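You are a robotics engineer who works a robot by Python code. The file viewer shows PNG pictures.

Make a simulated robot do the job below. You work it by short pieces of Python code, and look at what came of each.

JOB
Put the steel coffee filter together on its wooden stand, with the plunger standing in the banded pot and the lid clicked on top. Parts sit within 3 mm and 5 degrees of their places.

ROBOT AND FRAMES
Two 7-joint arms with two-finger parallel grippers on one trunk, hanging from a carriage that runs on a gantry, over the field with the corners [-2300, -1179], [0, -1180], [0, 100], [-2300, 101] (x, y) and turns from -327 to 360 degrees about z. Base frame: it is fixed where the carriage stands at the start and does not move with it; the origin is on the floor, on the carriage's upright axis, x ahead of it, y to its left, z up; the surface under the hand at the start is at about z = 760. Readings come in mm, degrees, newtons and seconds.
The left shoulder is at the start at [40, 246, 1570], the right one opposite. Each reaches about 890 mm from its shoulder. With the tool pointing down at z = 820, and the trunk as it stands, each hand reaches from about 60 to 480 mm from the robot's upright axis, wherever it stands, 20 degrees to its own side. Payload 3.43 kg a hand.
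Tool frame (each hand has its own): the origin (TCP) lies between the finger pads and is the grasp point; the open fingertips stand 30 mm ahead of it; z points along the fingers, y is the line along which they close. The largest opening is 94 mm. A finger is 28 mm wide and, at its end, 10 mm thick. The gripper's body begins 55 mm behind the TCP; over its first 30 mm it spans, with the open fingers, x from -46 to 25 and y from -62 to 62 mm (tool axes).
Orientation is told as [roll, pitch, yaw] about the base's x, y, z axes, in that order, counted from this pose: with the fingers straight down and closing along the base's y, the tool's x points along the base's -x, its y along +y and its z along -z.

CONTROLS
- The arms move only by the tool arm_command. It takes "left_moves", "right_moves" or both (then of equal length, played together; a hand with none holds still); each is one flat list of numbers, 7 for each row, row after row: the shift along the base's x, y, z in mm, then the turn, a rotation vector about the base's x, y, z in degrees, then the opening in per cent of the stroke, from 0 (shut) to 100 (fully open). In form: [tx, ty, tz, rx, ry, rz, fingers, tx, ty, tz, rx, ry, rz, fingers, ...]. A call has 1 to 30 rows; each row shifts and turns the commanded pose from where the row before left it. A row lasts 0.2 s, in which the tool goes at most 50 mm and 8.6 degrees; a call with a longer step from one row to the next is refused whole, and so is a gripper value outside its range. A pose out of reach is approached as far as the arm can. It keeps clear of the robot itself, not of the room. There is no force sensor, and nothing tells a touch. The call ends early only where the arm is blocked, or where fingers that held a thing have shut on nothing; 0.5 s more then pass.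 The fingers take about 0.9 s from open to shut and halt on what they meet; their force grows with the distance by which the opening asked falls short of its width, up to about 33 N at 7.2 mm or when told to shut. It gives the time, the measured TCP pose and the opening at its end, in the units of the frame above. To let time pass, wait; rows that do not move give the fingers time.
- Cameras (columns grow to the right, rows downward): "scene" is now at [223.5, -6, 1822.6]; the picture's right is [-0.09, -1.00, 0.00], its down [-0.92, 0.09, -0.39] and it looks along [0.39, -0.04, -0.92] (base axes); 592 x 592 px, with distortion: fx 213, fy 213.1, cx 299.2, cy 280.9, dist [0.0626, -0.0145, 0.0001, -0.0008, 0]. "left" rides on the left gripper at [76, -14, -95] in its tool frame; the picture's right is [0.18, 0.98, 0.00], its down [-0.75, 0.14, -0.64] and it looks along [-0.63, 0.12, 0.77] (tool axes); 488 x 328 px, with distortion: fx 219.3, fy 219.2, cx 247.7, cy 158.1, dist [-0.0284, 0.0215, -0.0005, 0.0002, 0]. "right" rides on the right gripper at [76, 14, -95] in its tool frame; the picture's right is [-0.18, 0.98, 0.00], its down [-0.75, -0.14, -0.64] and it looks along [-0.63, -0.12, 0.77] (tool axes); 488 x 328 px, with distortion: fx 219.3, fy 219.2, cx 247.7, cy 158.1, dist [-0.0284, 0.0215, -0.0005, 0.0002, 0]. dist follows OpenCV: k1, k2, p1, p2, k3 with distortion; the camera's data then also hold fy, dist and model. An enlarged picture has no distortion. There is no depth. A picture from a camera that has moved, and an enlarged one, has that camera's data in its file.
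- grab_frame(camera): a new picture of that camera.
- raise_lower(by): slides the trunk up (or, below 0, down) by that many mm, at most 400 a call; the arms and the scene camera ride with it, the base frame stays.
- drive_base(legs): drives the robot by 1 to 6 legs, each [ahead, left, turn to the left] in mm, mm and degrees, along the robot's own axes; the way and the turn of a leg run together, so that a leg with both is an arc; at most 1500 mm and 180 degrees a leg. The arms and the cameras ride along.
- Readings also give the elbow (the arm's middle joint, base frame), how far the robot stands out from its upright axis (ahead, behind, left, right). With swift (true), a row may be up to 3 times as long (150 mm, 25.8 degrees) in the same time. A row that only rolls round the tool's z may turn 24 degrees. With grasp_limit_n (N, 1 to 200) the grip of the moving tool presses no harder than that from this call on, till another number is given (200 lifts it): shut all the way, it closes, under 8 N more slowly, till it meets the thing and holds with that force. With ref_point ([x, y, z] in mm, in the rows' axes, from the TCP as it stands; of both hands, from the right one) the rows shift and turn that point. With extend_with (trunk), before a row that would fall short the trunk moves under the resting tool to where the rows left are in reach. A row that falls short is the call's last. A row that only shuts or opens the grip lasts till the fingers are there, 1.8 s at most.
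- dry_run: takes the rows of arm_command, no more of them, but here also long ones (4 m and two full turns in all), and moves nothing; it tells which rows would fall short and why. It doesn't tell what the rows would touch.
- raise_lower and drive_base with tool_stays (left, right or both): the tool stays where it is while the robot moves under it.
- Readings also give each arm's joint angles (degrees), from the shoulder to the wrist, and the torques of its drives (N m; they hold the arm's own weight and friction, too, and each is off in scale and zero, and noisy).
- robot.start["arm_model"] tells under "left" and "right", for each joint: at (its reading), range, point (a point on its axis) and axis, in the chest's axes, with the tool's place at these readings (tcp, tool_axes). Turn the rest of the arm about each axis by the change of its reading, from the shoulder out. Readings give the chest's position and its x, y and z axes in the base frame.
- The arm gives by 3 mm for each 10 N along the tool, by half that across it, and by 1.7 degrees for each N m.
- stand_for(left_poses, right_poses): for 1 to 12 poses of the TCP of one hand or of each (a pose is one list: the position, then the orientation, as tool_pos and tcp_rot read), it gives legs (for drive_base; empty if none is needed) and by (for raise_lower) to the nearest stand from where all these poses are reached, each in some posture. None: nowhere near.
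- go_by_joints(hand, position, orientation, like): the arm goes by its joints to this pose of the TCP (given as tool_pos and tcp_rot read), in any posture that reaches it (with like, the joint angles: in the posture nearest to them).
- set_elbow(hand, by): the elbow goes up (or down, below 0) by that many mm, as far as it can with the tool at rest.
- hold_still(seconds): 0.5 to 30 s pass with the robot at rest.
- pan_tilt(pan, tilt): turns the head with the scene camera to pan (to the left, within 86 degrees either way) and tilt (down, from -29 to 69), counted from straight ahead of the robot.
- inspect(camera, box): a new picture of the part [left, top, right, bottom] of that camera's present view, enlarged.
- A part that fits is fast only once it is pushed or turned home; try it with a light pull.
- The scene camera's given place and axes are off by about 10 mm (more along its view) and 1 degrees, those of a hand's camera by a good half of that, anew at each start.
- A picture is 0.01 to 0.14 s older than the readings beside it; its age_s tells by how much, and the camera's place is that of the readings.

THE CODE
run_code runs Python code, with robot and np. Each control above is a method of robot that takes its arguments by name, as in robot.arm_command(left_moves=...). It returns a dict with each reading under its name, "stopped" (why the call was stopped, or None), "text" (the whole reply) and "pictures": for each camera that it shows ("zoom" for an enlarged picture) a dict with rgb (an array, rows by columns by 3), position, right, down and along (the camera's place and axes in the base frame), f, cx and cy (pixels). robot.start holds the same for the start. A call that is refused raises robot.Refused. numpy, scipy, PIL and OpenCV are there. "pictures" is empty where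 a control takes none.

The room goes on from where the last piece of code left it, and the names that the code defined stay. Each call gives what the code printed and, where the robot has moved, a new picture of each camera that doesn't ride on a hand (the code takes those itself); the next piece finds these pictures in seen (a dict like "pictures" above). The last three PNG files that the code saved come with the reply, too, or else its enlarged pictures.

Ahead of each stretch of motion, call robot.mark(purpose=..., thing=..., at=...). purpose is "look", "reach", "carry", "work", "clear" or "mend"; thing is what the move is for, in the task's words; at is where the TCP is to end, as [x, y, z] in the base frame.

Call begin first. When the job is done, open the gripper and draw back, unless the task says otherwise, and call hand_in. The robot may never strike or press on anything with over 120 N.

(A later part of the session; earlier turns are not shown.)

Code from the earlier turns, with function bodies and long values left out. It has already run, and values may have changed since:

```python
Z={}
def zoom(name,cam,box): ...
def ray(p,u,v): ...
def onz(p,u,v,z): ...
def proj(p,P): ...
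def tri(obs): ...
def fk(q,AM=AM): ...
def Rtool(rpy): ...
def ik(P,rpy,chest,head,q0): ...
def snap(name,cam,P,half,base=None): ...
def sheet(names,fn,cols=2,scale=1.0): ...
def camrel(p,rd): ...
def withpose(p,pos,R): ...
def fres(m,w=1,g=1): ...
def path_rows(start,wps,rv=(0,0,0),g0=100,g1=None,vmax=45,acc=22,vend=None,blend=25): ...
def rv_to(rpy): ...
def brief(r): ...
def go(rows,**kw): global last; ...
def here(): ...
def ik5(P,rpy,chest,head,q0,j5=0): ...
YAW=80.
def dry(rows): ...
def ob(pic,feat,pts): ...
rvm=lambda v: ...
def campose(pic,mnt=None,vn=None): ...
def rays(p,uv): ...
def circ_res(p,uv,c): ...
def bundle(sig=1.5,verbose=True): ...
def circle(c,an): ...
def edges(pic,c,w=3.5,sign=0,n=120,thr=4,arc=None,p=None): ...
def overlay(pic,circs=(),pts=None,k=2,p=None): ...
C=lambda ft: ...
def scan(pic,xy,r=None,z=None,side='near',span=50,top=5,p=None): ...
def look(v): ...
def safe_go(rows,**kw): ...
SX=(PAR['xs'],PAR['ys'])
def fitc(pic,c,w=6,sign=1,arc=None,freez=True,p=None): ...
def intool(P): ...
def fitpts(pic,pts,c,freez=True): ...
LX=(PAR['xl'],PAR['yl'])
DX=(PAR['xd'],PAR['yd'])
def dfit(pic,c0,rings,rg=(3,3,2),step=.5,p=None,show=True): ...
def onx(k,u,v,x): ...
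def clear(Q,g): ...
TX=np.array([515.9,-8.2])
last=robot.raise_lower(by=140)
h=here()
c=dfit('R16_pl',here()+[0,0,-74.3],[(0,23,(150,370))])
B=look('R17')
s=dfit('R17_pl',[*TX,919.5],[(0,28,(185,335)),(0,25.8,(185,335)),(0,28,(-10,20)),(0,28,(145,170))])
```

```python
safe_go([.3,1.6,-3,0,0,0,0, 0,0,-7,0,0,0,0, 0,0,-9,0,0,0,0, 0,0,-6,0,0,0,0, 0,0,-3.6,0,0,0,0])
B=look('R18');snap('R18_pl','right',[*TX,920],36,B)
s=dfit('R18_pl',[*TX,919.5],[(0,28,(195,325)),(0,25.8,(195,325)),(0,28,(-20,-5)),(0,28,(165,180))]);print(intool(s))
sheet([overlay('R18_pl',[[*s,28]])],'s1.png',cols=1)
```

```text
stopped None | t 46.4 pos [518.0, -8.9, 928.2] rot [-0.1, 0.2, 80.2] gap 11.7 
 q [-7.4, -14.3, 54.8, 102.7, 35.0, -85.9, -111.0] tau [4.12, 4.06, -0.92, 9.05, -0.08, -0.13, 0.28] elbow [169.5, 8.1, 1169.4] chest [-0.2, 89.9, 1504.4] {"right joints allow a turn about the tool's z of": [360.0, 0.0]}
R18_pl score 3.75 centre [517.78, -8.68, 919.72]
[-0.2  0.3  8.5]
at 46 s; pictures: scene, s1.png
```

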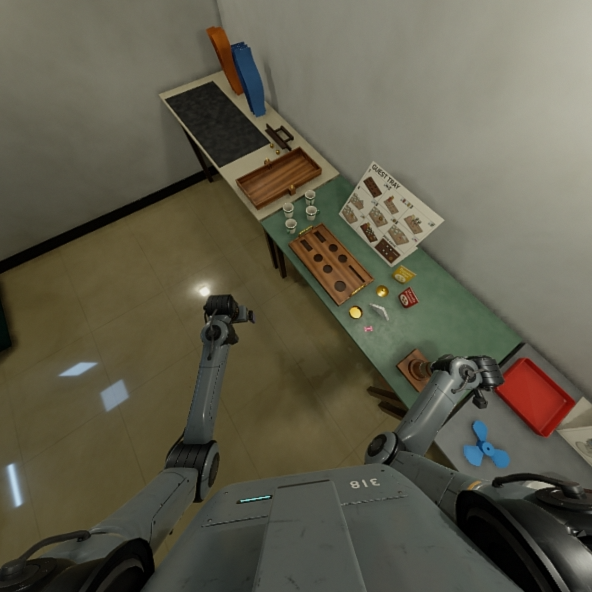

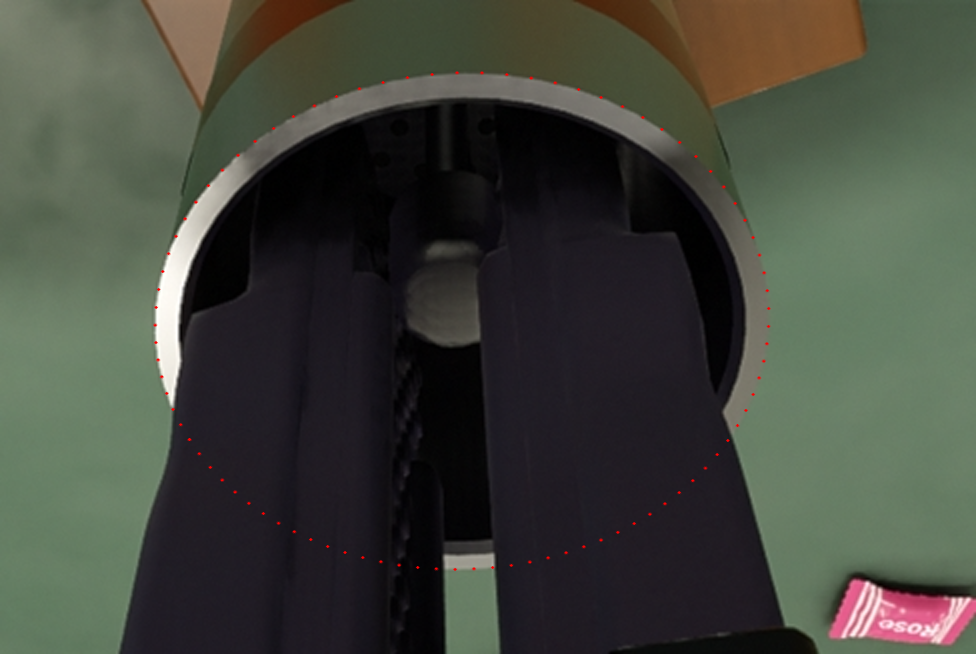

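```python
go([0,0,-1.0,0,0,0,0])
robot.mark(purpose="clear",thing="plunger",at=[TX[0],TX[1],970])
safe_go([0,0,0,0,0,0,19.3, 0,0,5,0,0,0,19.3, 0,0,10,0,0,0,19.3, 0,0,14,0,0,0,19.3, 0,0,14,0,0,0,19.3])
B=look('R19');snap('R19_pl','right',[*TX,915],36,B);snap('R19_lid','right',[*LX,772],36,B)
s=dfit('R19_pl',[*TX,919.5],[(0,28,(150,370)),(0,25.8,(150,370))]);print(intool(s))
l=dfit('R19_lid',C('lid'),[(0,29,None)])
sheet([overlay('R19_pl',[[*s,28],[s[0],s[1],s[2]-67,23],[s[0],s[1],s[2]-23.9,6.5]]),overlay('R19_lid',[[*l,29]])],'s1.png',cols=1)
```

```text
stopped None | t 47.0 pos [516.9, -8.0, 927.5] rot [-0.1, 0.1, 80.2] gap 11.7 
 q [-6.6, -13.9, 54.2, 102.0, 40.7, -85.8, -116.1] tau [4.51, 3.95, -0.65, 8.29, -0.13, 0.01, 0.24] elbow [173.5, 12.1, 1167.0] chest [-0.1, 89.9, 1503.9] {"right joints allow a turn about the tool's z of": [360.0, 0.0]}
stopped None | t 48.7 pos [516.9, -9.7, 968.2] rot [-0.1, 0.2, 80.2] gap 17.8 
 q [-13.2, -10.6, 47.4, 109.4, 42.5, -93.7, -110.7] tau [3.45, 4.46, 0.32, 8.67, -0.16, -0.13, 0.24] elbow [173.7, -23.9, 1169.5] chest [-0.2, 90.0, 1503.9] {"right joints allow a turn about the tool's z of": [310.0, -50.0]}
R19_pl score 3.96 centre [516.98, -8.56, 919.32]
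[-1.3  0.2 48.9]
R19_lid score 3.11 centre [636.81, -73.43, 765.45]
at 49 s; pictures: scene, s1.png
```

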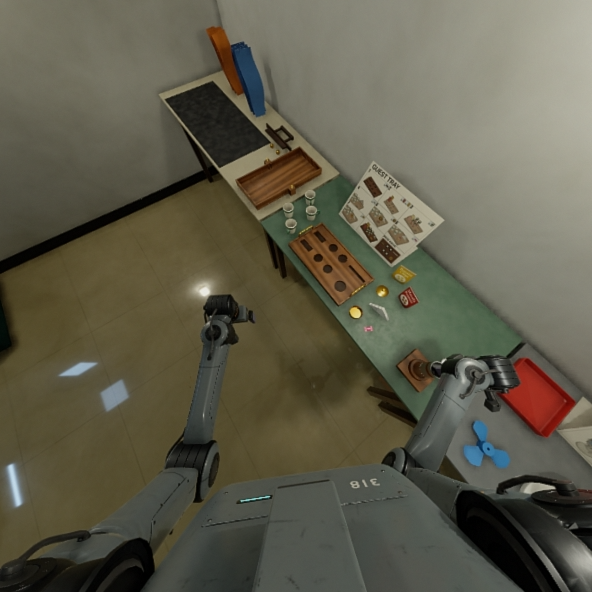

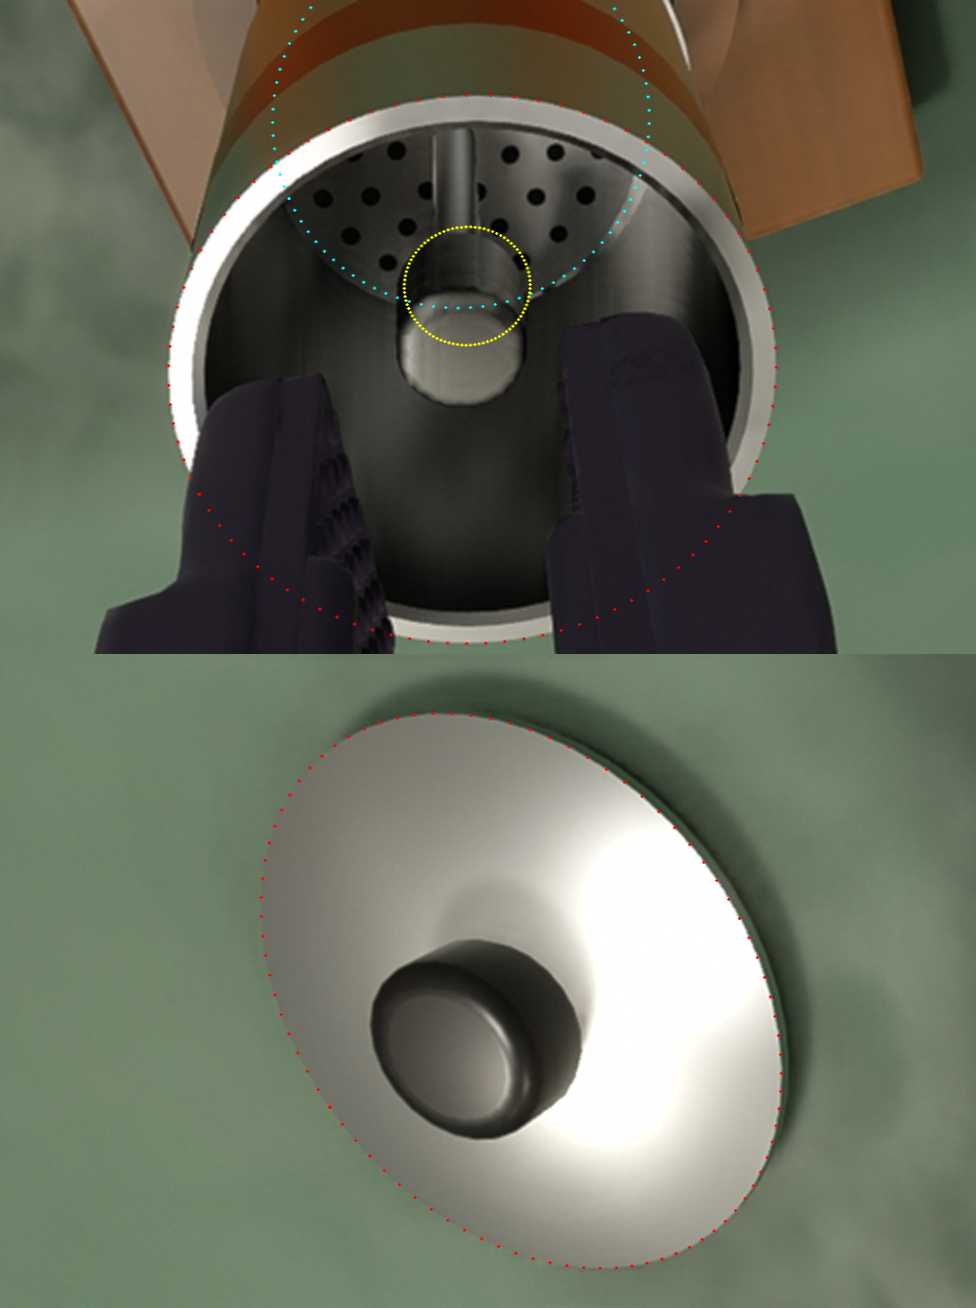

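```python
robot.mark(purpose="reach",thing="lid",at=[LX[0],LX[1],804.5])
h=np.array([516.4,-9.3,968.8])
safe_go(path_rows(h,[[*LX,972],[*LX,832]],rv_to([0,0,YAW]),g0=40,vmax=42,acc=16,vend=12,blend=[55]))
B=look('R20');snap('R20_lid','right',[*LX,772],36,B)
l=dfit('R20_lid',C('lid'),[(0,29,(150,370))]);print(intool(l))
sheet([B['rgb'],overlay('R20_lid',[[*l,29],[l[0],l[1],l[2]+6.6,9]],k=1)],'s1.png')
```

```text
stopped None | t 51.0 pos [636.5, -73.3, 832.6] rot [-0.2, 0.2, 79.8] gap 37.8 
 q [11.6, 7.2, 77.4, 59.9, 26.0, -67.1, -121.2] tau [6.78, 11.29, -2.51, 8.46, 0.03, -0.13, 0.28] elbow [331.3, 28.0, 1179.4] chest [-0.2, 89.9, 1504.3] {"right joints allow a turn about the tool's z of": [360.0, -230.0]}
R20_lid score 3.53 centre [636.64, -74.52, 765.79]
[ 0.9 -0.1 66.8]
at 51 s; pictures: scene, s1.png
```

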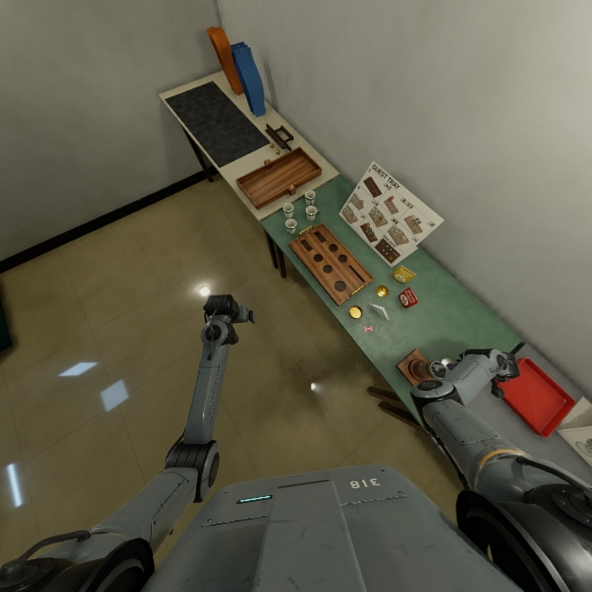

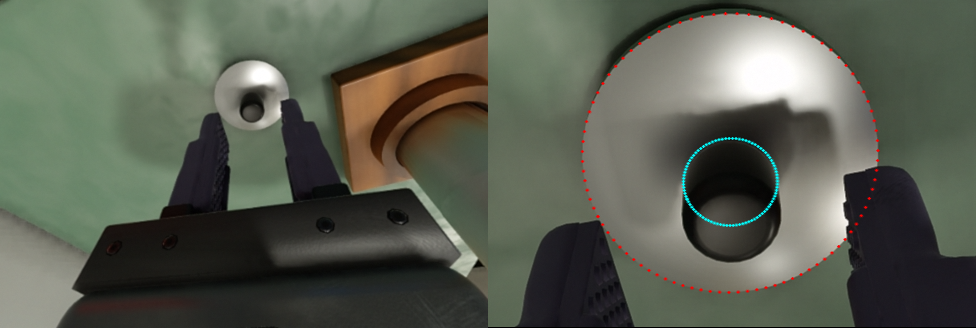

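```python
safe_go(path_rows(here(),[here()+[-.2,-1.0,-28.3]],(.15,-.15,.1),g0=40,vmax=14,acc=9,vend=6)+[0,0,0,0,0,0,0],grasp_limit_n=33)
B=look('R21');snap('R21_lid','right',[*LX,770],34,B)
LIDR=[(0,29,(175,345))]
l=dfit('R21_lid',here()+[0,0,-38.5],LIDR);print(intool(l))
sheet([overlay('R21_lid',[[*l,29],[l[0],l[1],l[2]+6.6,9]])],'s1.png',cols=1)
```

```text
stopped None | t 52.7 pos [636.5, -74.2, 805.6] rot [-0.2, 0.2, 79.8] gap 16.3 
 q [12.4, 10.1, 79.7, 51.1, 22.3, -61.3, -119.1] tau [7.3, 12.74, -2.26, 7.74, -0.06, -0.15, 0.28] elbow [349.0, 22.6, 1184.3] chest [-0.2, 89.9, 1504.3] {"right joints allow a turn about the tool's z of": [360.0, -270.0]}
R21_lid score 3.91 centre [636.76, -74.54, 767.03]
[ 0.2 -0.2 38.6]
at 53 s; pictures: scene, s1.png
```

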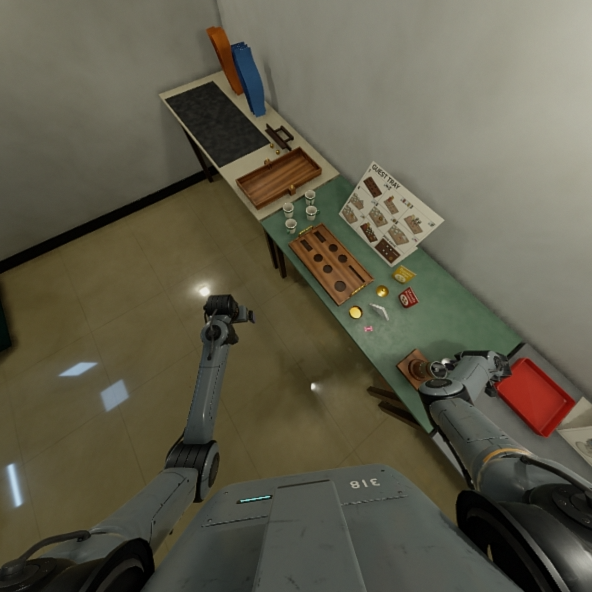

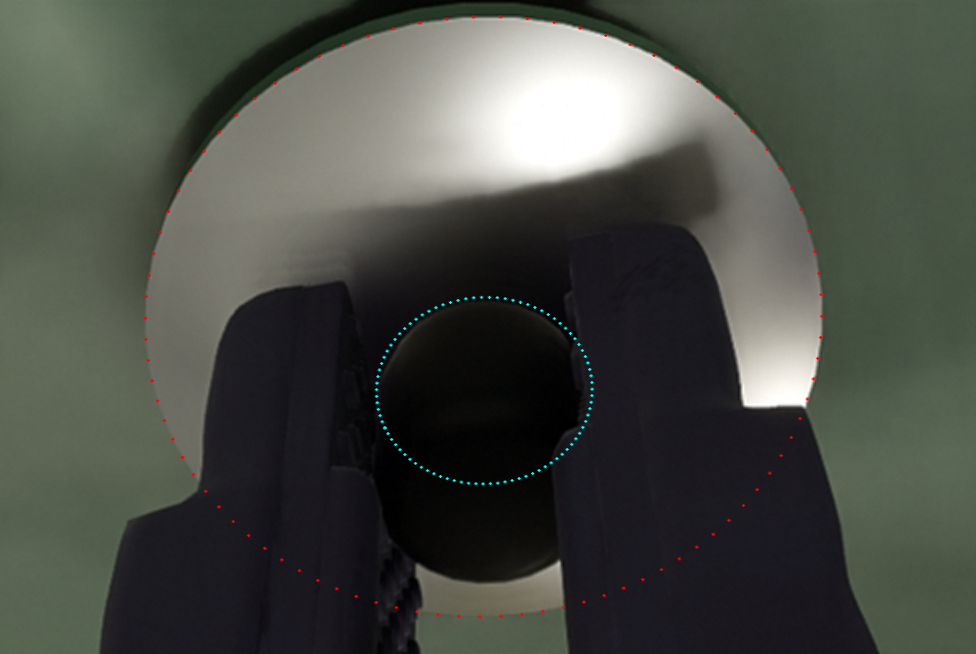

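```python
TX=np.array([516.4,-8.4])
robot.mark(purpose="carry",thing="lid",at=[TX[0],TX[1],961])
h=np.array([636.5,-74.0,804.6])
safe_go(path_rows(h,[[h[0],h[1],988],[*TX,988],[*TX,973]],rv_to([0,0,YAW]),g0=0,vmax=42,acc=15,vend=8,blend=[48,14]))
B=look('R22');snap('R22_lid','right',[*TX,926],36,B)
l=dfit('R22_lid',here()+[0,0,-38.5],LIDR);print(intool(l))
s=dfit('R22_lid',[*TX,919.4],[(0,28,(205,305))],rg=(3,3,0),step=.25);print(intool(s),'lid-rim',l-s)
Z['S22_full']=robot.grab_frame(camera='scene')['pictures']['scene'];SB=campose('S22_full');snap('S22_j','scene',[*TX,920],45,SB)
sheet([overlay('R22_lid',[[*l,29],[*s,28]])],'s1.png',cols=1)
sheet([overlay('S22_j',[[*l,29],[*s,28]])],'s2.png',cols=1,scale=.8)
```

```text
stopped None | t 55.3 pos [517.0, -9.5, 974.2] rot [0.0, -0.1, 80.3] gap 16.3 
 q [-13.7, -9.8, 46.3, 109.8, 45.1, -94.7, -112.0] tau [2.79, 5.54, -0.19, 8.97, 0.03, -0.08, 0.33] elbow [173.7, -28.9, 1171.4] chest [-0.2, 89.9, 1504.3] {"right joints allow a turn about the tool's z of": [300.0, -50.0]}
R22_lid score 3.88 centre [517.17, -9.7, 935.48]
[ 0.2 -0.2 38.7]
R22_lid score 3.30 centre [517.15, -9.15, 919.4]
[-0.3 -0.1 54.8] lid-rim [ 0.  -0.6 16.1]
at 55 s; pictures: scene, s1.png, s2.png
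```

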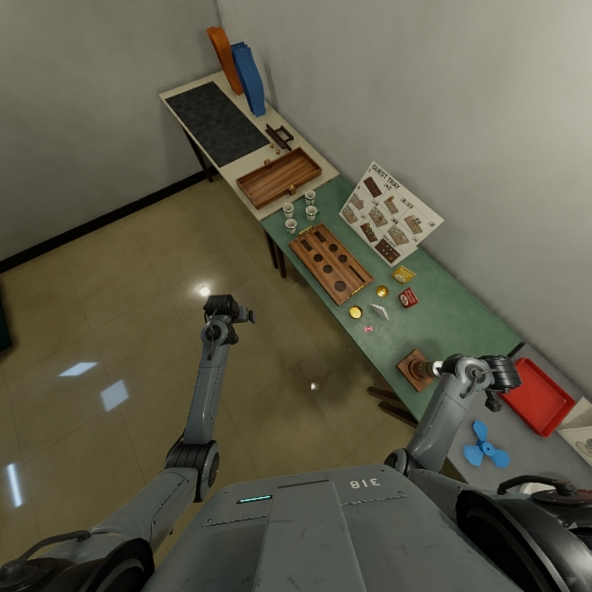

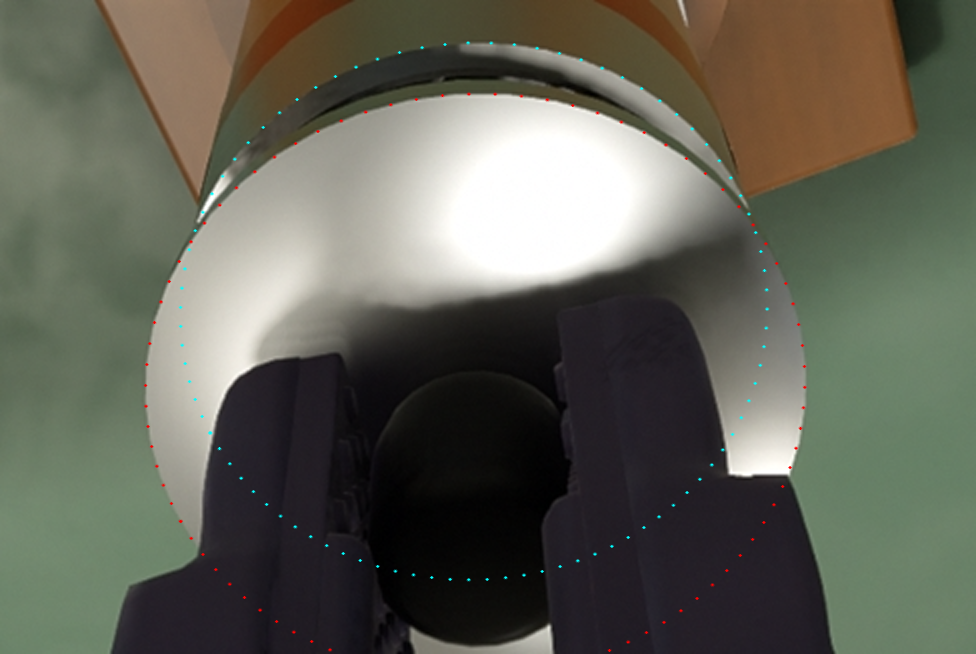

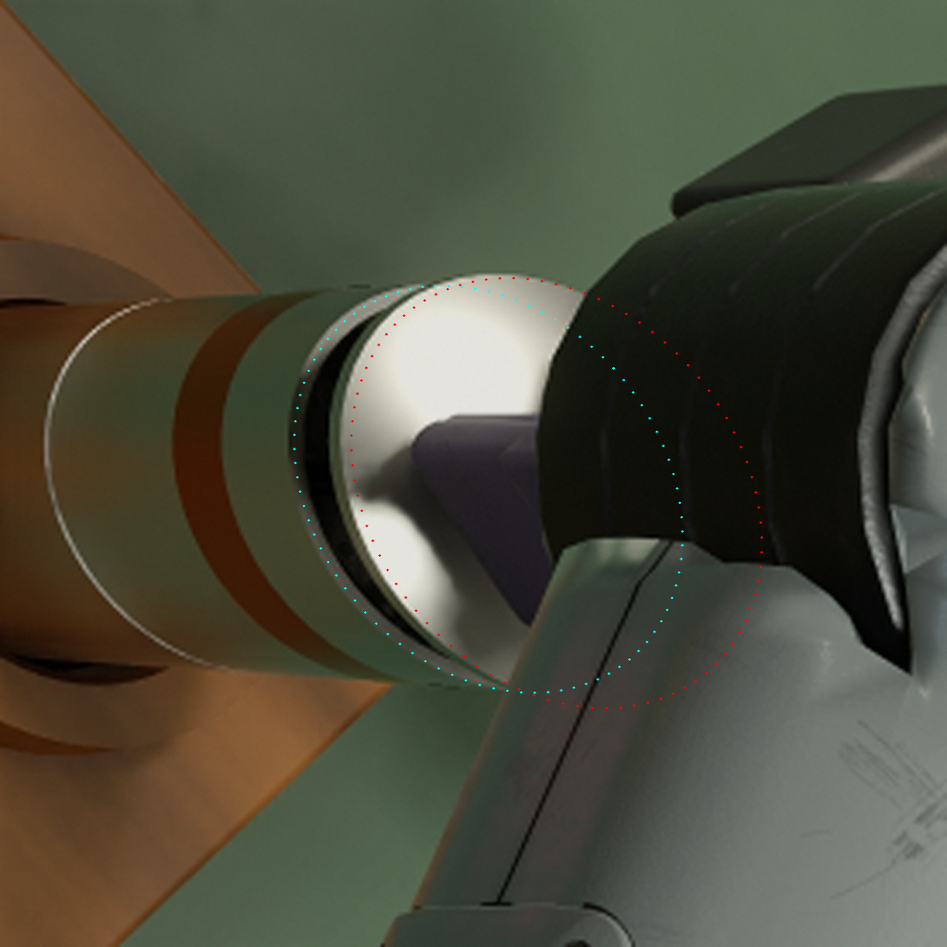

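```python
TAU0=np.array(last['right_joint torques'])
def force():
    q=np.array(last['right_joint angles']);p0=fk(q)[0];J=np.stack([(fk(q+np.eye(7)[i]*.1)[0]-p0)/np.radians(.1)/1000 for i in range(7)],1)
    F=-np.linalg.lstsq(J.T,np.array(last['right_joint torques'])-TAU0,rcond=None)[0];return np.array(last['chest axes']).T@F
def lidcheck(v):
    B=look('R'+v);snap(f'R{v}_lid','right',[*TX,921],36,B);snap(f'R{v}_stand','right',[*SX,810],55,B)
    l=dfit(f'R{v}_lid',here()+[0,0,-38.3],LIDR,show=False)
    s=dfit(f'R{v}_stand',[*SX,798.8],[(0,40,(190,310)),(-15.8,40,(190,310))],rg=(3,3,2),show=False)
    Z[f'S{v}_full']=robot.grab_frame(camera='scene')['pictures']['scene'];SB=campose(f'S{v}_full');snap(f'S{v}_j','scene',[*TX,885],50,SB)
    print('lid in tool',intool(l),'lid-ring',l-s,'force',force())
    print(scan(f'S{v}_j',TX,28,(840,935),span=15,side=0,top=8))
    sheet([overlay(f'R{v}_lid',[[*l,29]],k=1),f'S{v}_j'],'s1.png',scale=1.2)
lidcheck('22')
safe_go([0,.1,-3,0,0,0,0, 0,0,-3.5,0,0,0,0, 0,0,-3,0,0,0,0, 0,0,-2.5,0,0,0,0, 0,0,-2,0,0,0,0])
lidcheck('23')
```

```text
lid in tool [ 0.2 -0.2 38.8] lid-ring [  1.7  -0.4 138.6] force [0. 0. 0.]
[(848.6, 3.9), (850.2, -3.8), (887.5, -2.3), (901.4, 2.5), (923.6, -2.6), (930.5, 4.6), (932.1, -0.6), (933.6, 7.9)]
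stopped None | t 56.6 pos [518.2, -8.1, 962.4] rot [0.0, -0.1, 80.1] gap 16.3 
 q [-11.9, -10.9, 48.0, 107.8, 44.5, -92.5, -113.3] tau [2.78, 3.81, -0.61, 6.75, -0.05, -0.06, 0.29] elbow [171.8, -18.9, 1169.6] chest [-0.7, 89.3, 1504.9] {"right joints allow a turn about the tool's z of": [310.0, -30.0]}
lid in tool [ 0.2 -0.2 38.7] lid-ring [  3.8   2.9 130.2] force [-0.9 -1.2  7.2]
[(849.1, 4.4), (850.7, -3.4), (888.3, -2.1), (902.3, 2.3), (923.9, 8.9), (928.6, -0.8), (930.0, -0.6), (934.7, -0.6)]
at 57 s; pictures: scene, s1.png
```

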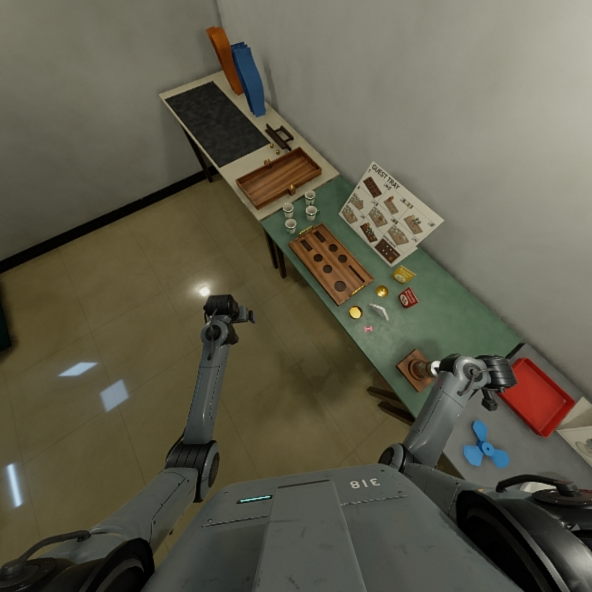

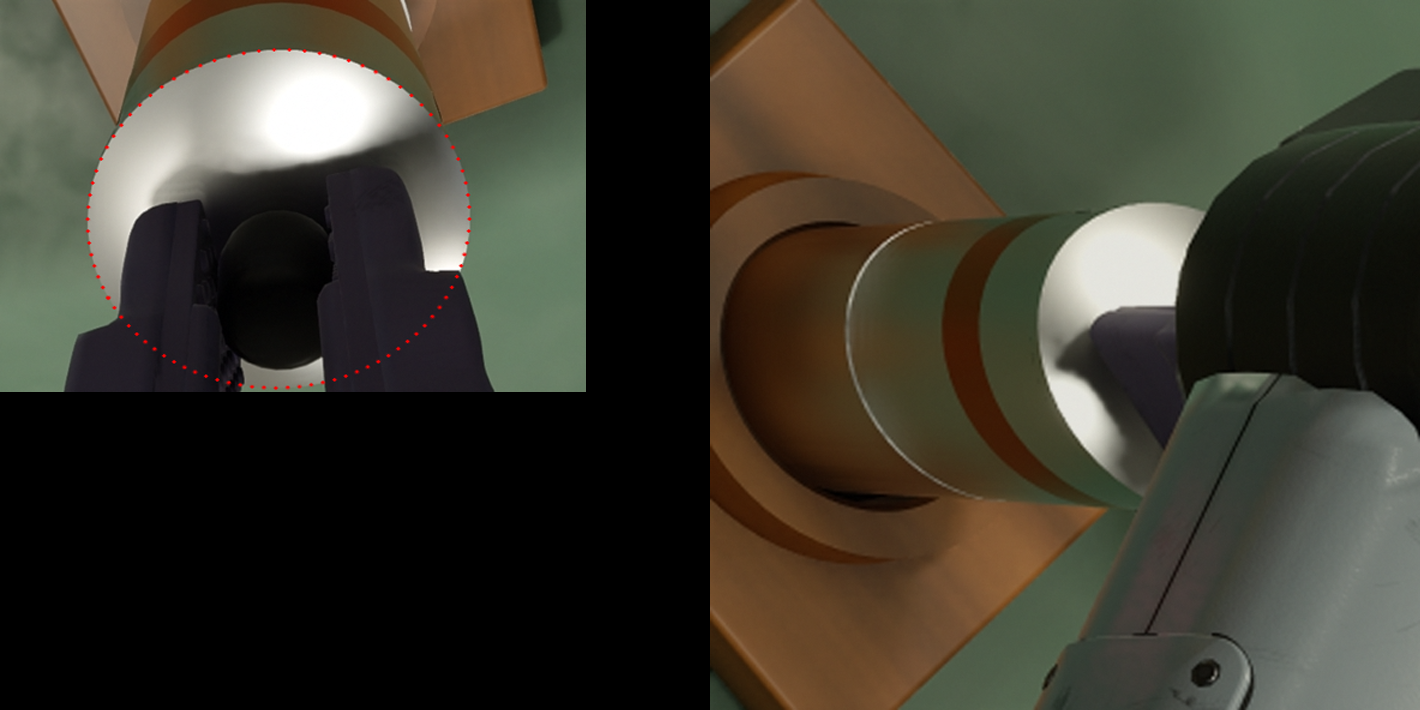

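```python
robot.mark(purpose="work",thing="lid",at=[TX[0],TX[1],960])
safe_go([0,0,-2,0,0,0,0]*4)
lidcheck('24')
```

```text
stopped None | t 57.6 pos [520.3, -8.9, 961.4] rot [0.0, -0.3, 80.3] gap 16.3 
 q [-11.4, -10.9, 48.6, 107.4, 44.3, -92.4, -113.7] tau [0.89, 0.93, -1.13, 0.07, -0.17, 0.94, 0.36] elbow [175.0, -16.3, 1168.7] chest [-0.4, 89.2, 1504.9] {"right joints allow a turn about the tool's z of": [320.0, -30.0]}
lid in tool [ 0.2 -0.1 38.6] lid-ring [  5.1   2.8 128.3] force [-6.6 -0.8 30.3]
[(851.4, 4.1), (853.0, -3.2), (891.5, -1.9), (905.7, 2.0), (926.0, 8.1), (931.5, -0.8), (932.6, -0.7), (933.3, -0.6)]
at 58 s; pictures: scene, s1.png
```

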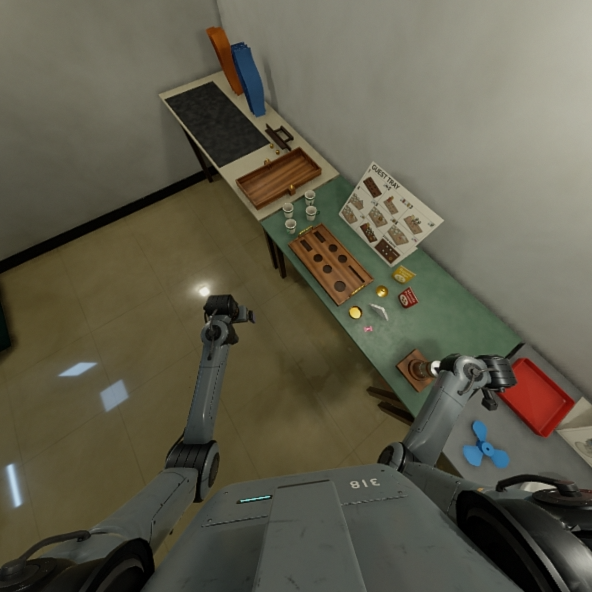

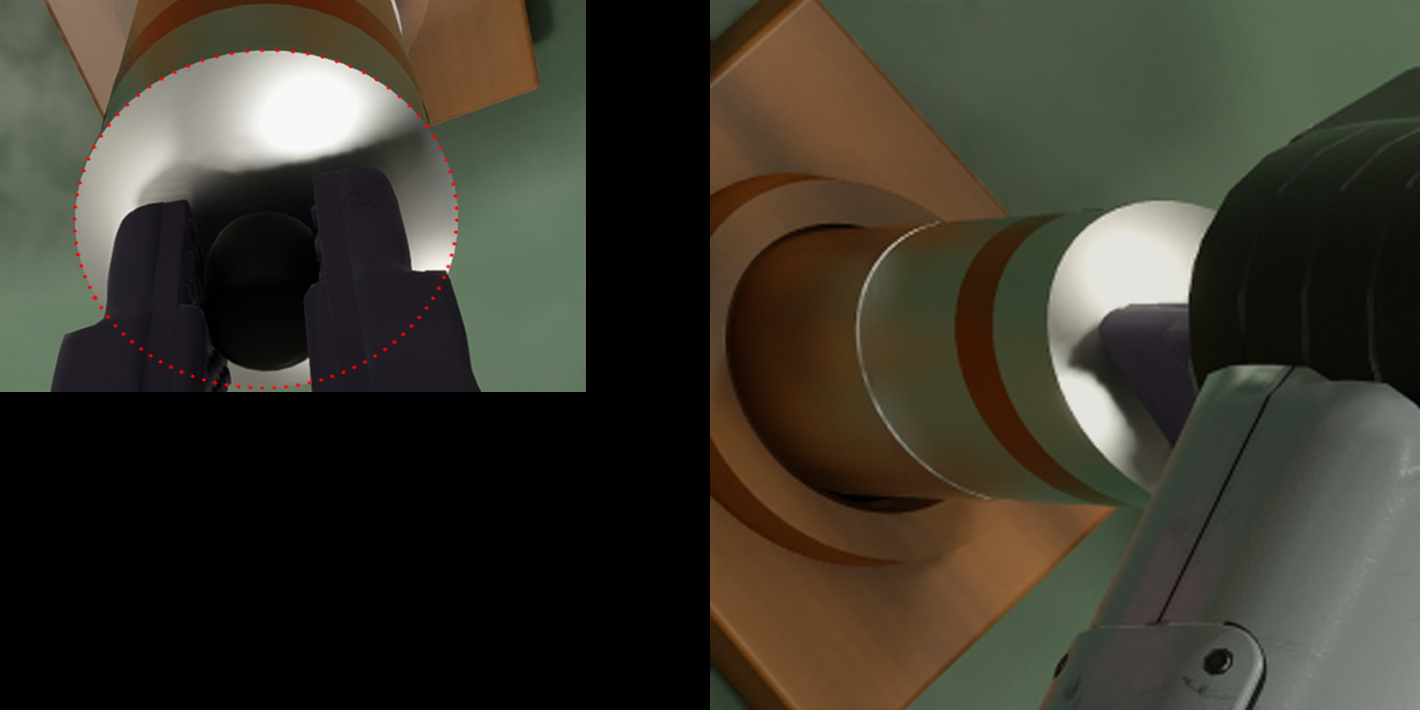

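```python
def stereo(v,guess):
    B=campose(f'R{v}_full');SB=campose(f'S{v}_full')
    snap(f'R{v}_x','right',[TX[0],TX[1]-8,905],36,B);snap(f'S{v}_x','scene',[TX[0]-10,TX[1]+8,880],30,SB)
    g=np.array(guess,float);out={};ims=[]
    for pic,aL,aB in((f'R{v}_x',(175,345),(205,300)),(f'S{v}_x',(60,205),(80,210))):
        l=dfit(pic,[g[0],g[1],922.6],[(0,29,aL)],rg=(3,3,0),step=.25,show=False)
        b=dfit(pic,[l[0],l[1],901.4],[(0,28,aB),(-13.9,28,aB)],rg=(2,2,0),step=.25,show=False)
        d=campose(pic)['position']-l;out[pic[0]]=(l-b,d/d[2]);print(pic,'lid',l.round(2).tolist(),'band',b.round(2).tolist())
        ims.append(overlay(pic,[[*l,29],[*b,28],[b[0],b[1],b[2]-13.9,28]]))
    (a,da),(b,db)=out['R'],out['S'];t=np.linalg.lstsq((da-db)[:2,None],(b-a)[:2],rcond=None)[0][0]
    print('lid above seat by %.2f'%t,'offsets',(a+t*da).round(2).tolist(),(b+t*db).round(2).tolist())
    sheet(ims[:1],'s1.png',cols=1);sheet(ims[1:],'s2.png',cols=1,scale=.8)
stereo('24',[519,-8.5])
```

```text
R24_x lid [520.42, -8.9, 922.6] band [519.96, -9.0, 901.4]
S24_x lid [519.47, -8.87, 922.6] band [518.89, -8.74, 901.4]
lid above seat by 0.27 offsets [0.41, -0.05, 21.47] [0.45, -0.04, 21.47]
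at 58 s; pictures: s1.png, s2.png
```

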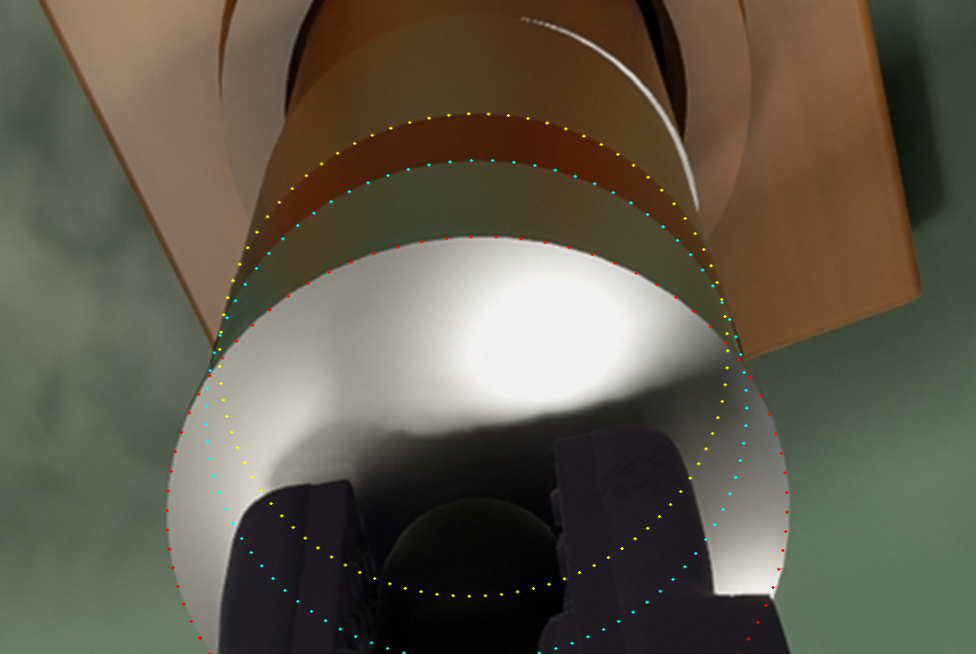

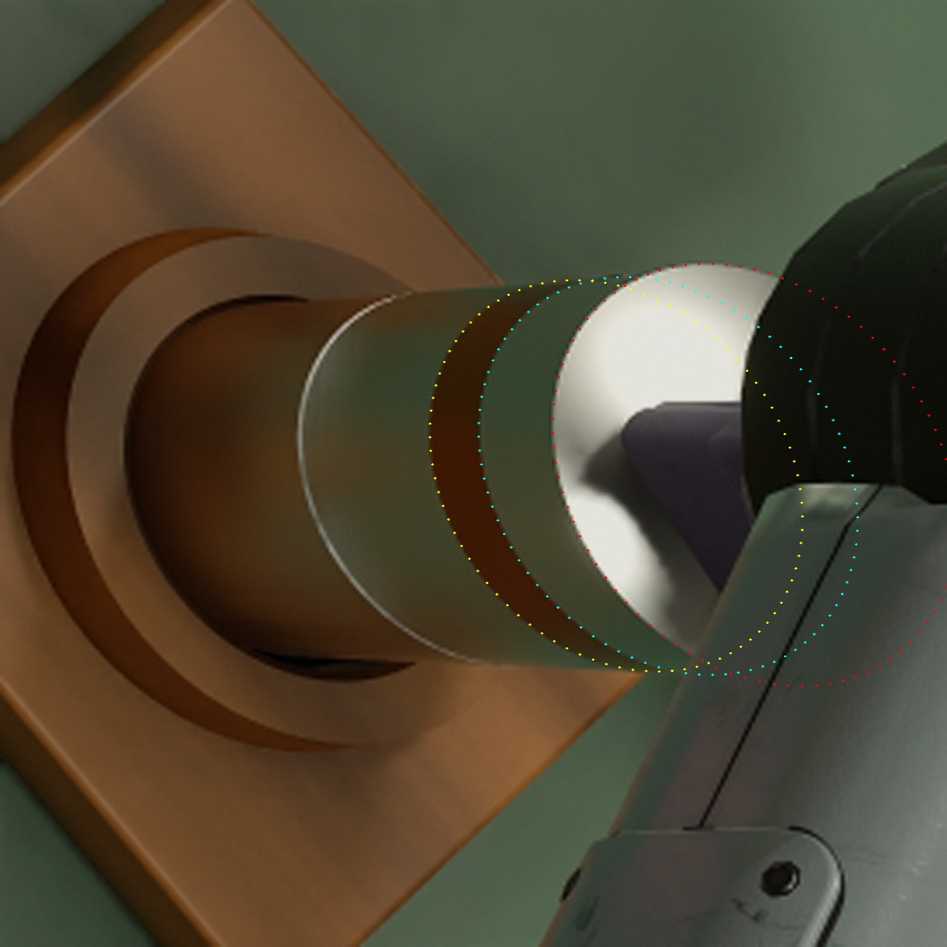

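```python
def ringpos(v):
    SB=campose(f'S{v}_full');snap(f'S{v}_r','scene',[*SX,810],45,SB)
    a=dfit(f'S{v}_r',[*SX,798.8],[(0,40,(60,220)),(0,30.4,(80,200))],rg=(3,3,0),step=.25)
    b=dfit(f'R{v}_stand',[*SX,798.8],[(0,40,(190,310)),(0,30.4,(200,300))],rg=(3,3,0),step=.25)
    return a,b
ringpos('24')
safe_go([0,0,3,0,0,0,0, 0,0,3.5,0,0,0,0, 0,0,3,0,0,0,0, 0,0,2,0,0,0,0, 0,0,1.8,0,0,0,0])
lidcheck('25');ringpos('25')
def stereo(v,guess,dz=0):
    B=campose(f'R{v}_full');SB=campose(f'S{v}_full')
    snap(f'R{v}_x','right',[TX[0],TX[1]-8,905],36,B);snap(f'S{v}_x','scene',[TX[0]-10,TX[1]+8,880],30,SB)
    g=np.array(guess,float);out={};ims=[]
    for pic,aL,aB in((f'R{v}_x',(175,345),(205,300)),(f'S{v}_x',(60,205),(80,210))):
        l=dfit(pic,[g[0],g[1],922.6+dz],[(0,29,aL)],rg=(3,3,0),step=.25,show=False)
        b=dfit(pic,[l[0],l[1],901.4+dz],[(0,28,aB),(-13.9,28,aB)],rg=(2.5,2.5,0),step=.25,show=False)
        d=campose(pic)['position']-l;out[pic[0]]=(l-b,d/d[2]);print(pic,'lid',l.round(2).tolist(),'band',b.round(2).tolist())
        ims.append(overlay(pic,[[*l,29],[*b,28],[b[0],b[1],b[2]-13.9,28]]))
    (a,da),(b,db)=out['R'],out['S'];t=np.linalg.lstsq((da-db)[:2,None],(b-a)[:2],rcond=None)[0][0]
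    print('lid above seat by %.2f'%t,'offsets',(a+t*da).round(2).tolist(),(b+t*db).round(2).tolist())
    sheet(ims[:1],'s1.png',cols=1);sheet(ims[1:],'s2.png',cols=1,scale=.8)
stereo('25',TX,3)
```

```text
S24_r score 3.15 centre [515.41, -8.82, 798.8]
R24_stand score 3.96 centre [516.28, -8.51, 798.8]
stopped None | t 58.9 pos [515.2, -8.0, 964.0] rot [-0.1, -0.2, 80.2] gap 16.3 
 q [-12.3, -10.8, 47.7, 108.3, 44.2, -92.9, -112.8] tau [3.33, 5.79, -0.34, 9.75, -0.07, -0.21, 0.33] elbow [172.1, -25.6, 1174.6] chest [-1.0, 89.4, 1504.6] {"right joints allow a turn about the tool's z of": [310.0, -40.0]}
lid in tool [ 0.3 -0.2 38.4] lid-ring [  2.4   3.  131.5] force [ 0.4 -0.6 -2.4]
[(849.1, -2.5), (851.9, 3.4), (890.2, -2.3), (904.2, 2.3), (924.2, 8.4), (925.7, -0.5), (928.1, -0.6), (934.7, -0.7)]
S25_r score 3.12 centre [515.41, -8.67, 798.8]
R25_stand score 3.96 centre [514.08, -8.09, 798.8]
R25_x lid [515.42, -8.16, 925.6] band [515.18, -8.28, 904.4]
S25_x lid [516.67, -8.29, 925.6] band [516.31, -8.16, 904.4]
lid above seat by 0.29 offsets [0.18, -0.05, 21.49] [0.22, -0.04, 21.49]
at 59 s; pictures: scene, s1.png, s2.png
```

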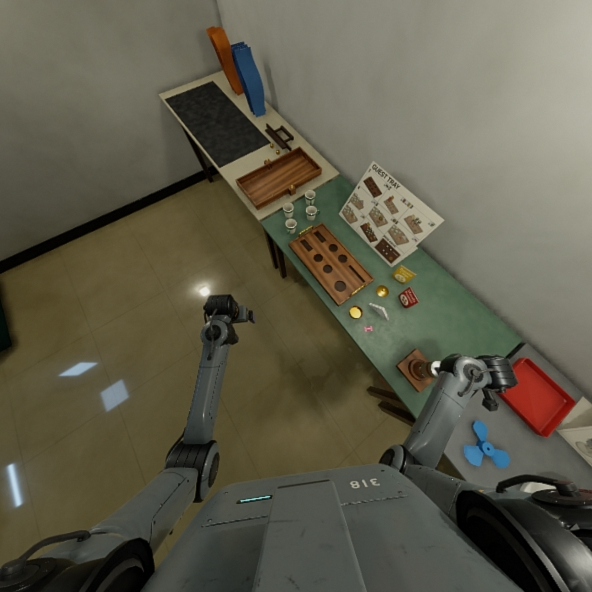

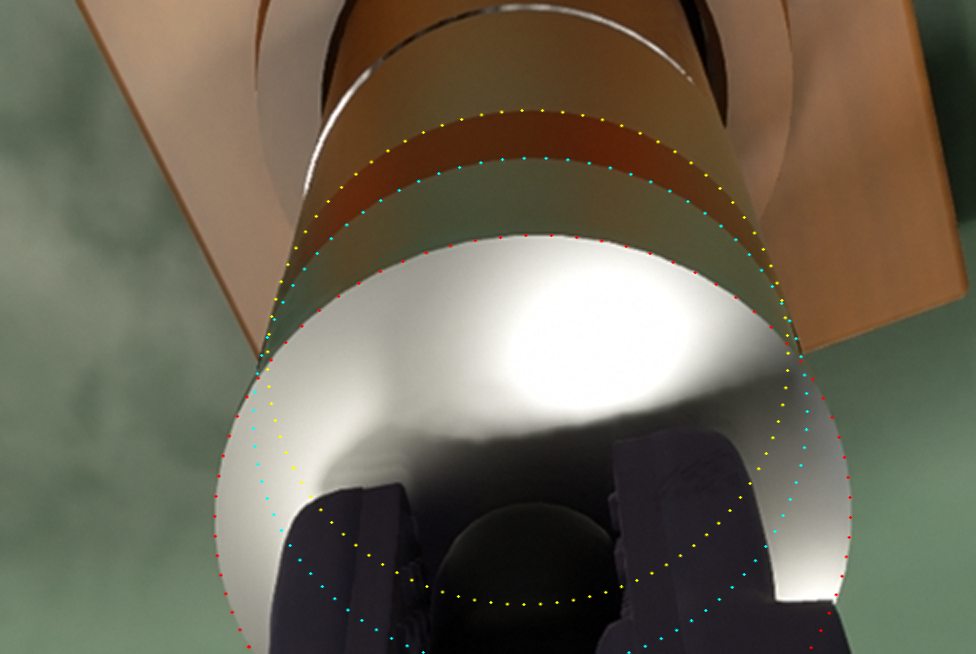

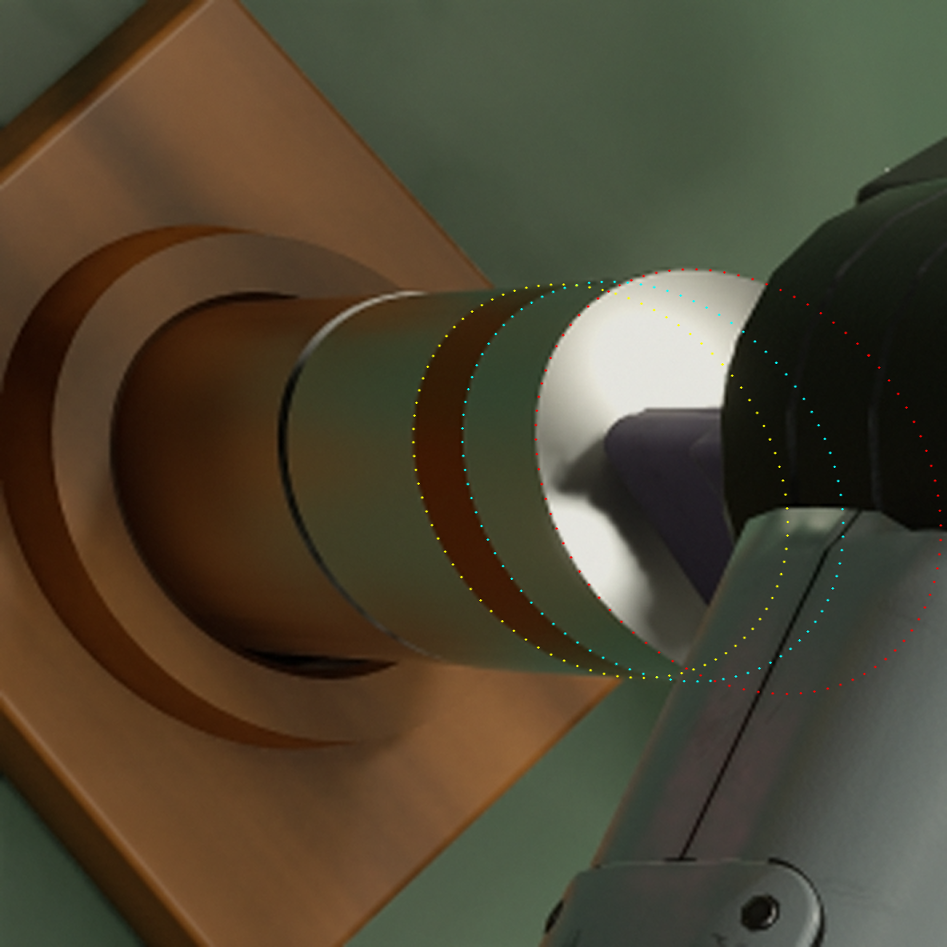

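```python
safe_go([-1.2,-.4,-1.5,0,0,0,0, 0,0,-1.4,0,0,0,0, 0,0,-1.2,0,0,0,0])
lidcheck('26');ringpos('26');stereo('26',[515.8,-8.5])
```

```text
stopped None | t 59.8 pos [515.2, -9.9, 960.6] rot [-0.1, -0.1, 80.2] gap 16.3 
 q [-11.8, -11.3, 48.4, 107.9, 44.0, -92.2, -113.3] tau [3.66, 4.17, 0.28, 8.34, -0.13, 0.0, 0.26] elbow [171.4, -18.0, 1169.4] chest [-0.9, 89.4, 1504.7] {"right joints allow a turn about the tool's z of": [310.0, -30.0]}
lid in tool [ 0.3 -0.2 38.3] lid-ring [  1.   -0.9 125.3] force [ 0.1 -1.1  2.2]
[(887.5, -2.0), (901.6, 2.5), (921.4, 8.3), (926.1, -0.8), (932.5, -0.9), (933.3, -0.9), (934.3, -1.0), (934.6, -1.0)]
S26_r score 3.14 centre [515.45, -8.77, 798.8]
R26_stand score 4.02 centre [514.32, -9.46, 798.8]
R26_x lid [515.35, -10.25, 922.6] band [515.13, -10.4, 901.4]
S26_x lid [516.2, -9.2, 922.6] band [515.9, -9.07, 901.4]
lid above seat by 0.30 offsets [0.16, -0.02, 21.5] [0.16, -0.02, 21.5]
at 60 s; pictures: scene, s1.png, s2.png
```

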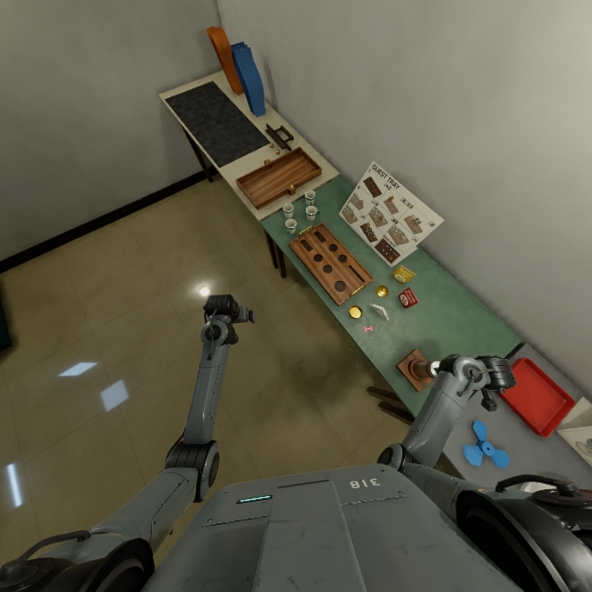

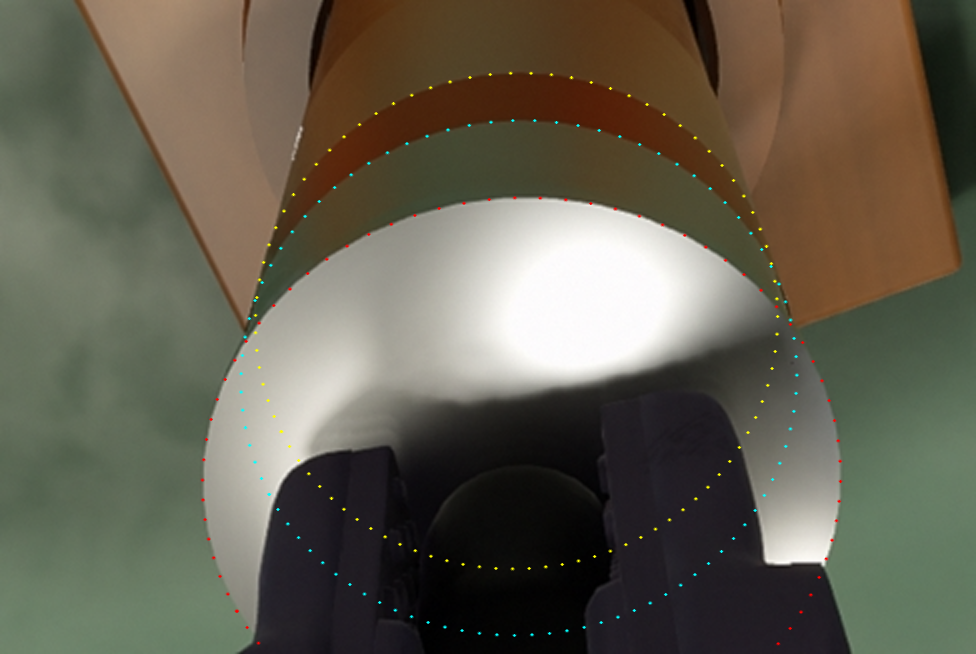

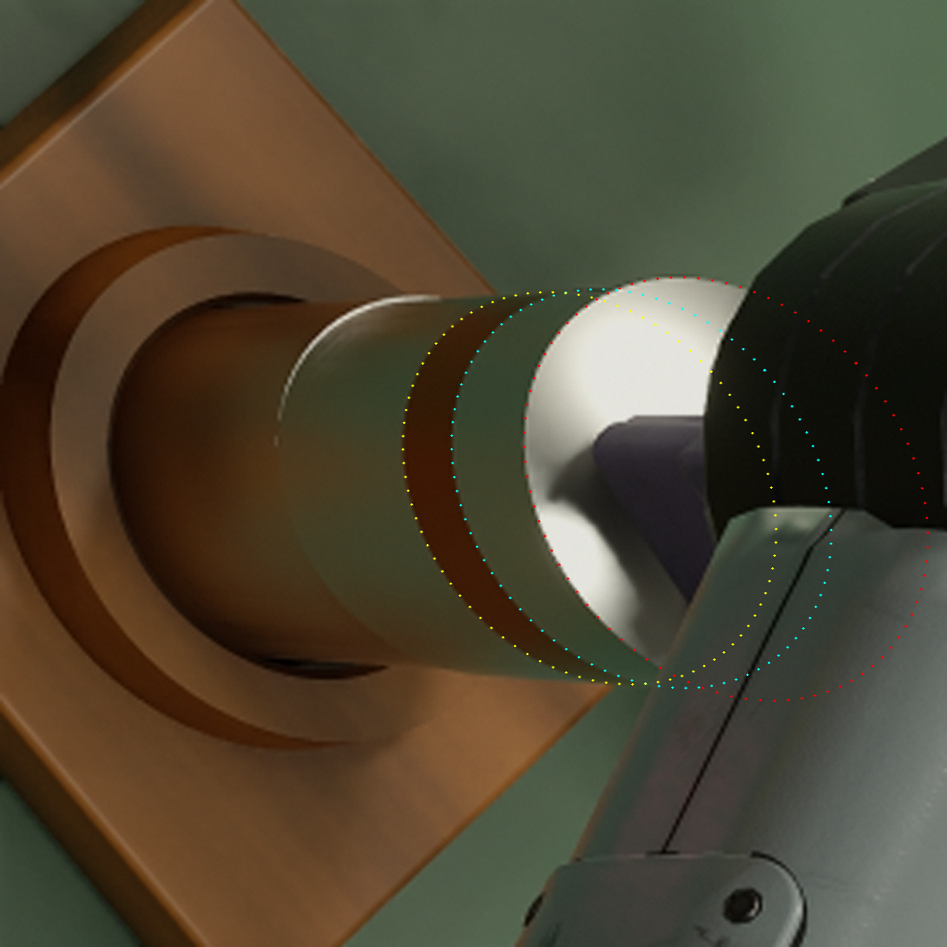

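```python
h=here();end=[525,-90,1050]
robot.mark(purpose="clear",thing="lid",at=end)
safe_go([0,0,0,0,0,0,45]+path_rows(h,[[h[0],h[1],1035],end],(0,0,0),g0=100,vmax=35,acc=14,vend=14,blend=[35]))
B=look('R27');snap('R27_all','right',[*SX,870],90,B);snap('R27_lid','right',[*SX,925],38,B);snap('R27_stand','right',[*SX,810],55,B)
l=dfit('R27_lid',[516,-9,922.6],[(0,29,None)]);s=dfit('R27_stand',[*SX,798.8],[(0,40,(170,350)),(0,30.4,(190,330))],rg=(3,3,2),step=.4)
print('lid-ring',l-s,'expected height 123.3')
Z['S27_full']=robot.grab_frame(camera='scene')['pictures']['scene'];SB=campose('S27_full');snap('S27_all','scene',[*SX,860],90,SB);snap('S27_tab','scene',[620,110,790],290,SB)
sheet(['R27_all'],'s1.png',cols=1,scale=2);sheet(['S27_all','S27_tab'],'s2.png')
```

```text
stopped None | t 62.1 pos [526.6, -88.8, 1053.4] rot [-0.1, -0.2, 80.2] gap 93.8 
 q [-19.2, -4.1, 55.6, 118.5, 45.2, -109.4, -118.0] tau [0.16, 7.73, 1.34, 8.51, -0.11, -0.05, 0.32] elbow [186.3, -79.9, 1177.4] chest [-0.9, 89.4, 1505.4] {"right joints allow a turn about the tool's z of": [60.0, -90.0]}
R27_lid score 3.18 centre [515.93, -8.63, 923.63]
R27_stand score 3.03 centre [515.63, -8.09, 800.65]
lid-ring [  0.3  -0.5 123. ] expected height 123.3
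at 62 s; pictures: scene, s1.png, s2.png
```

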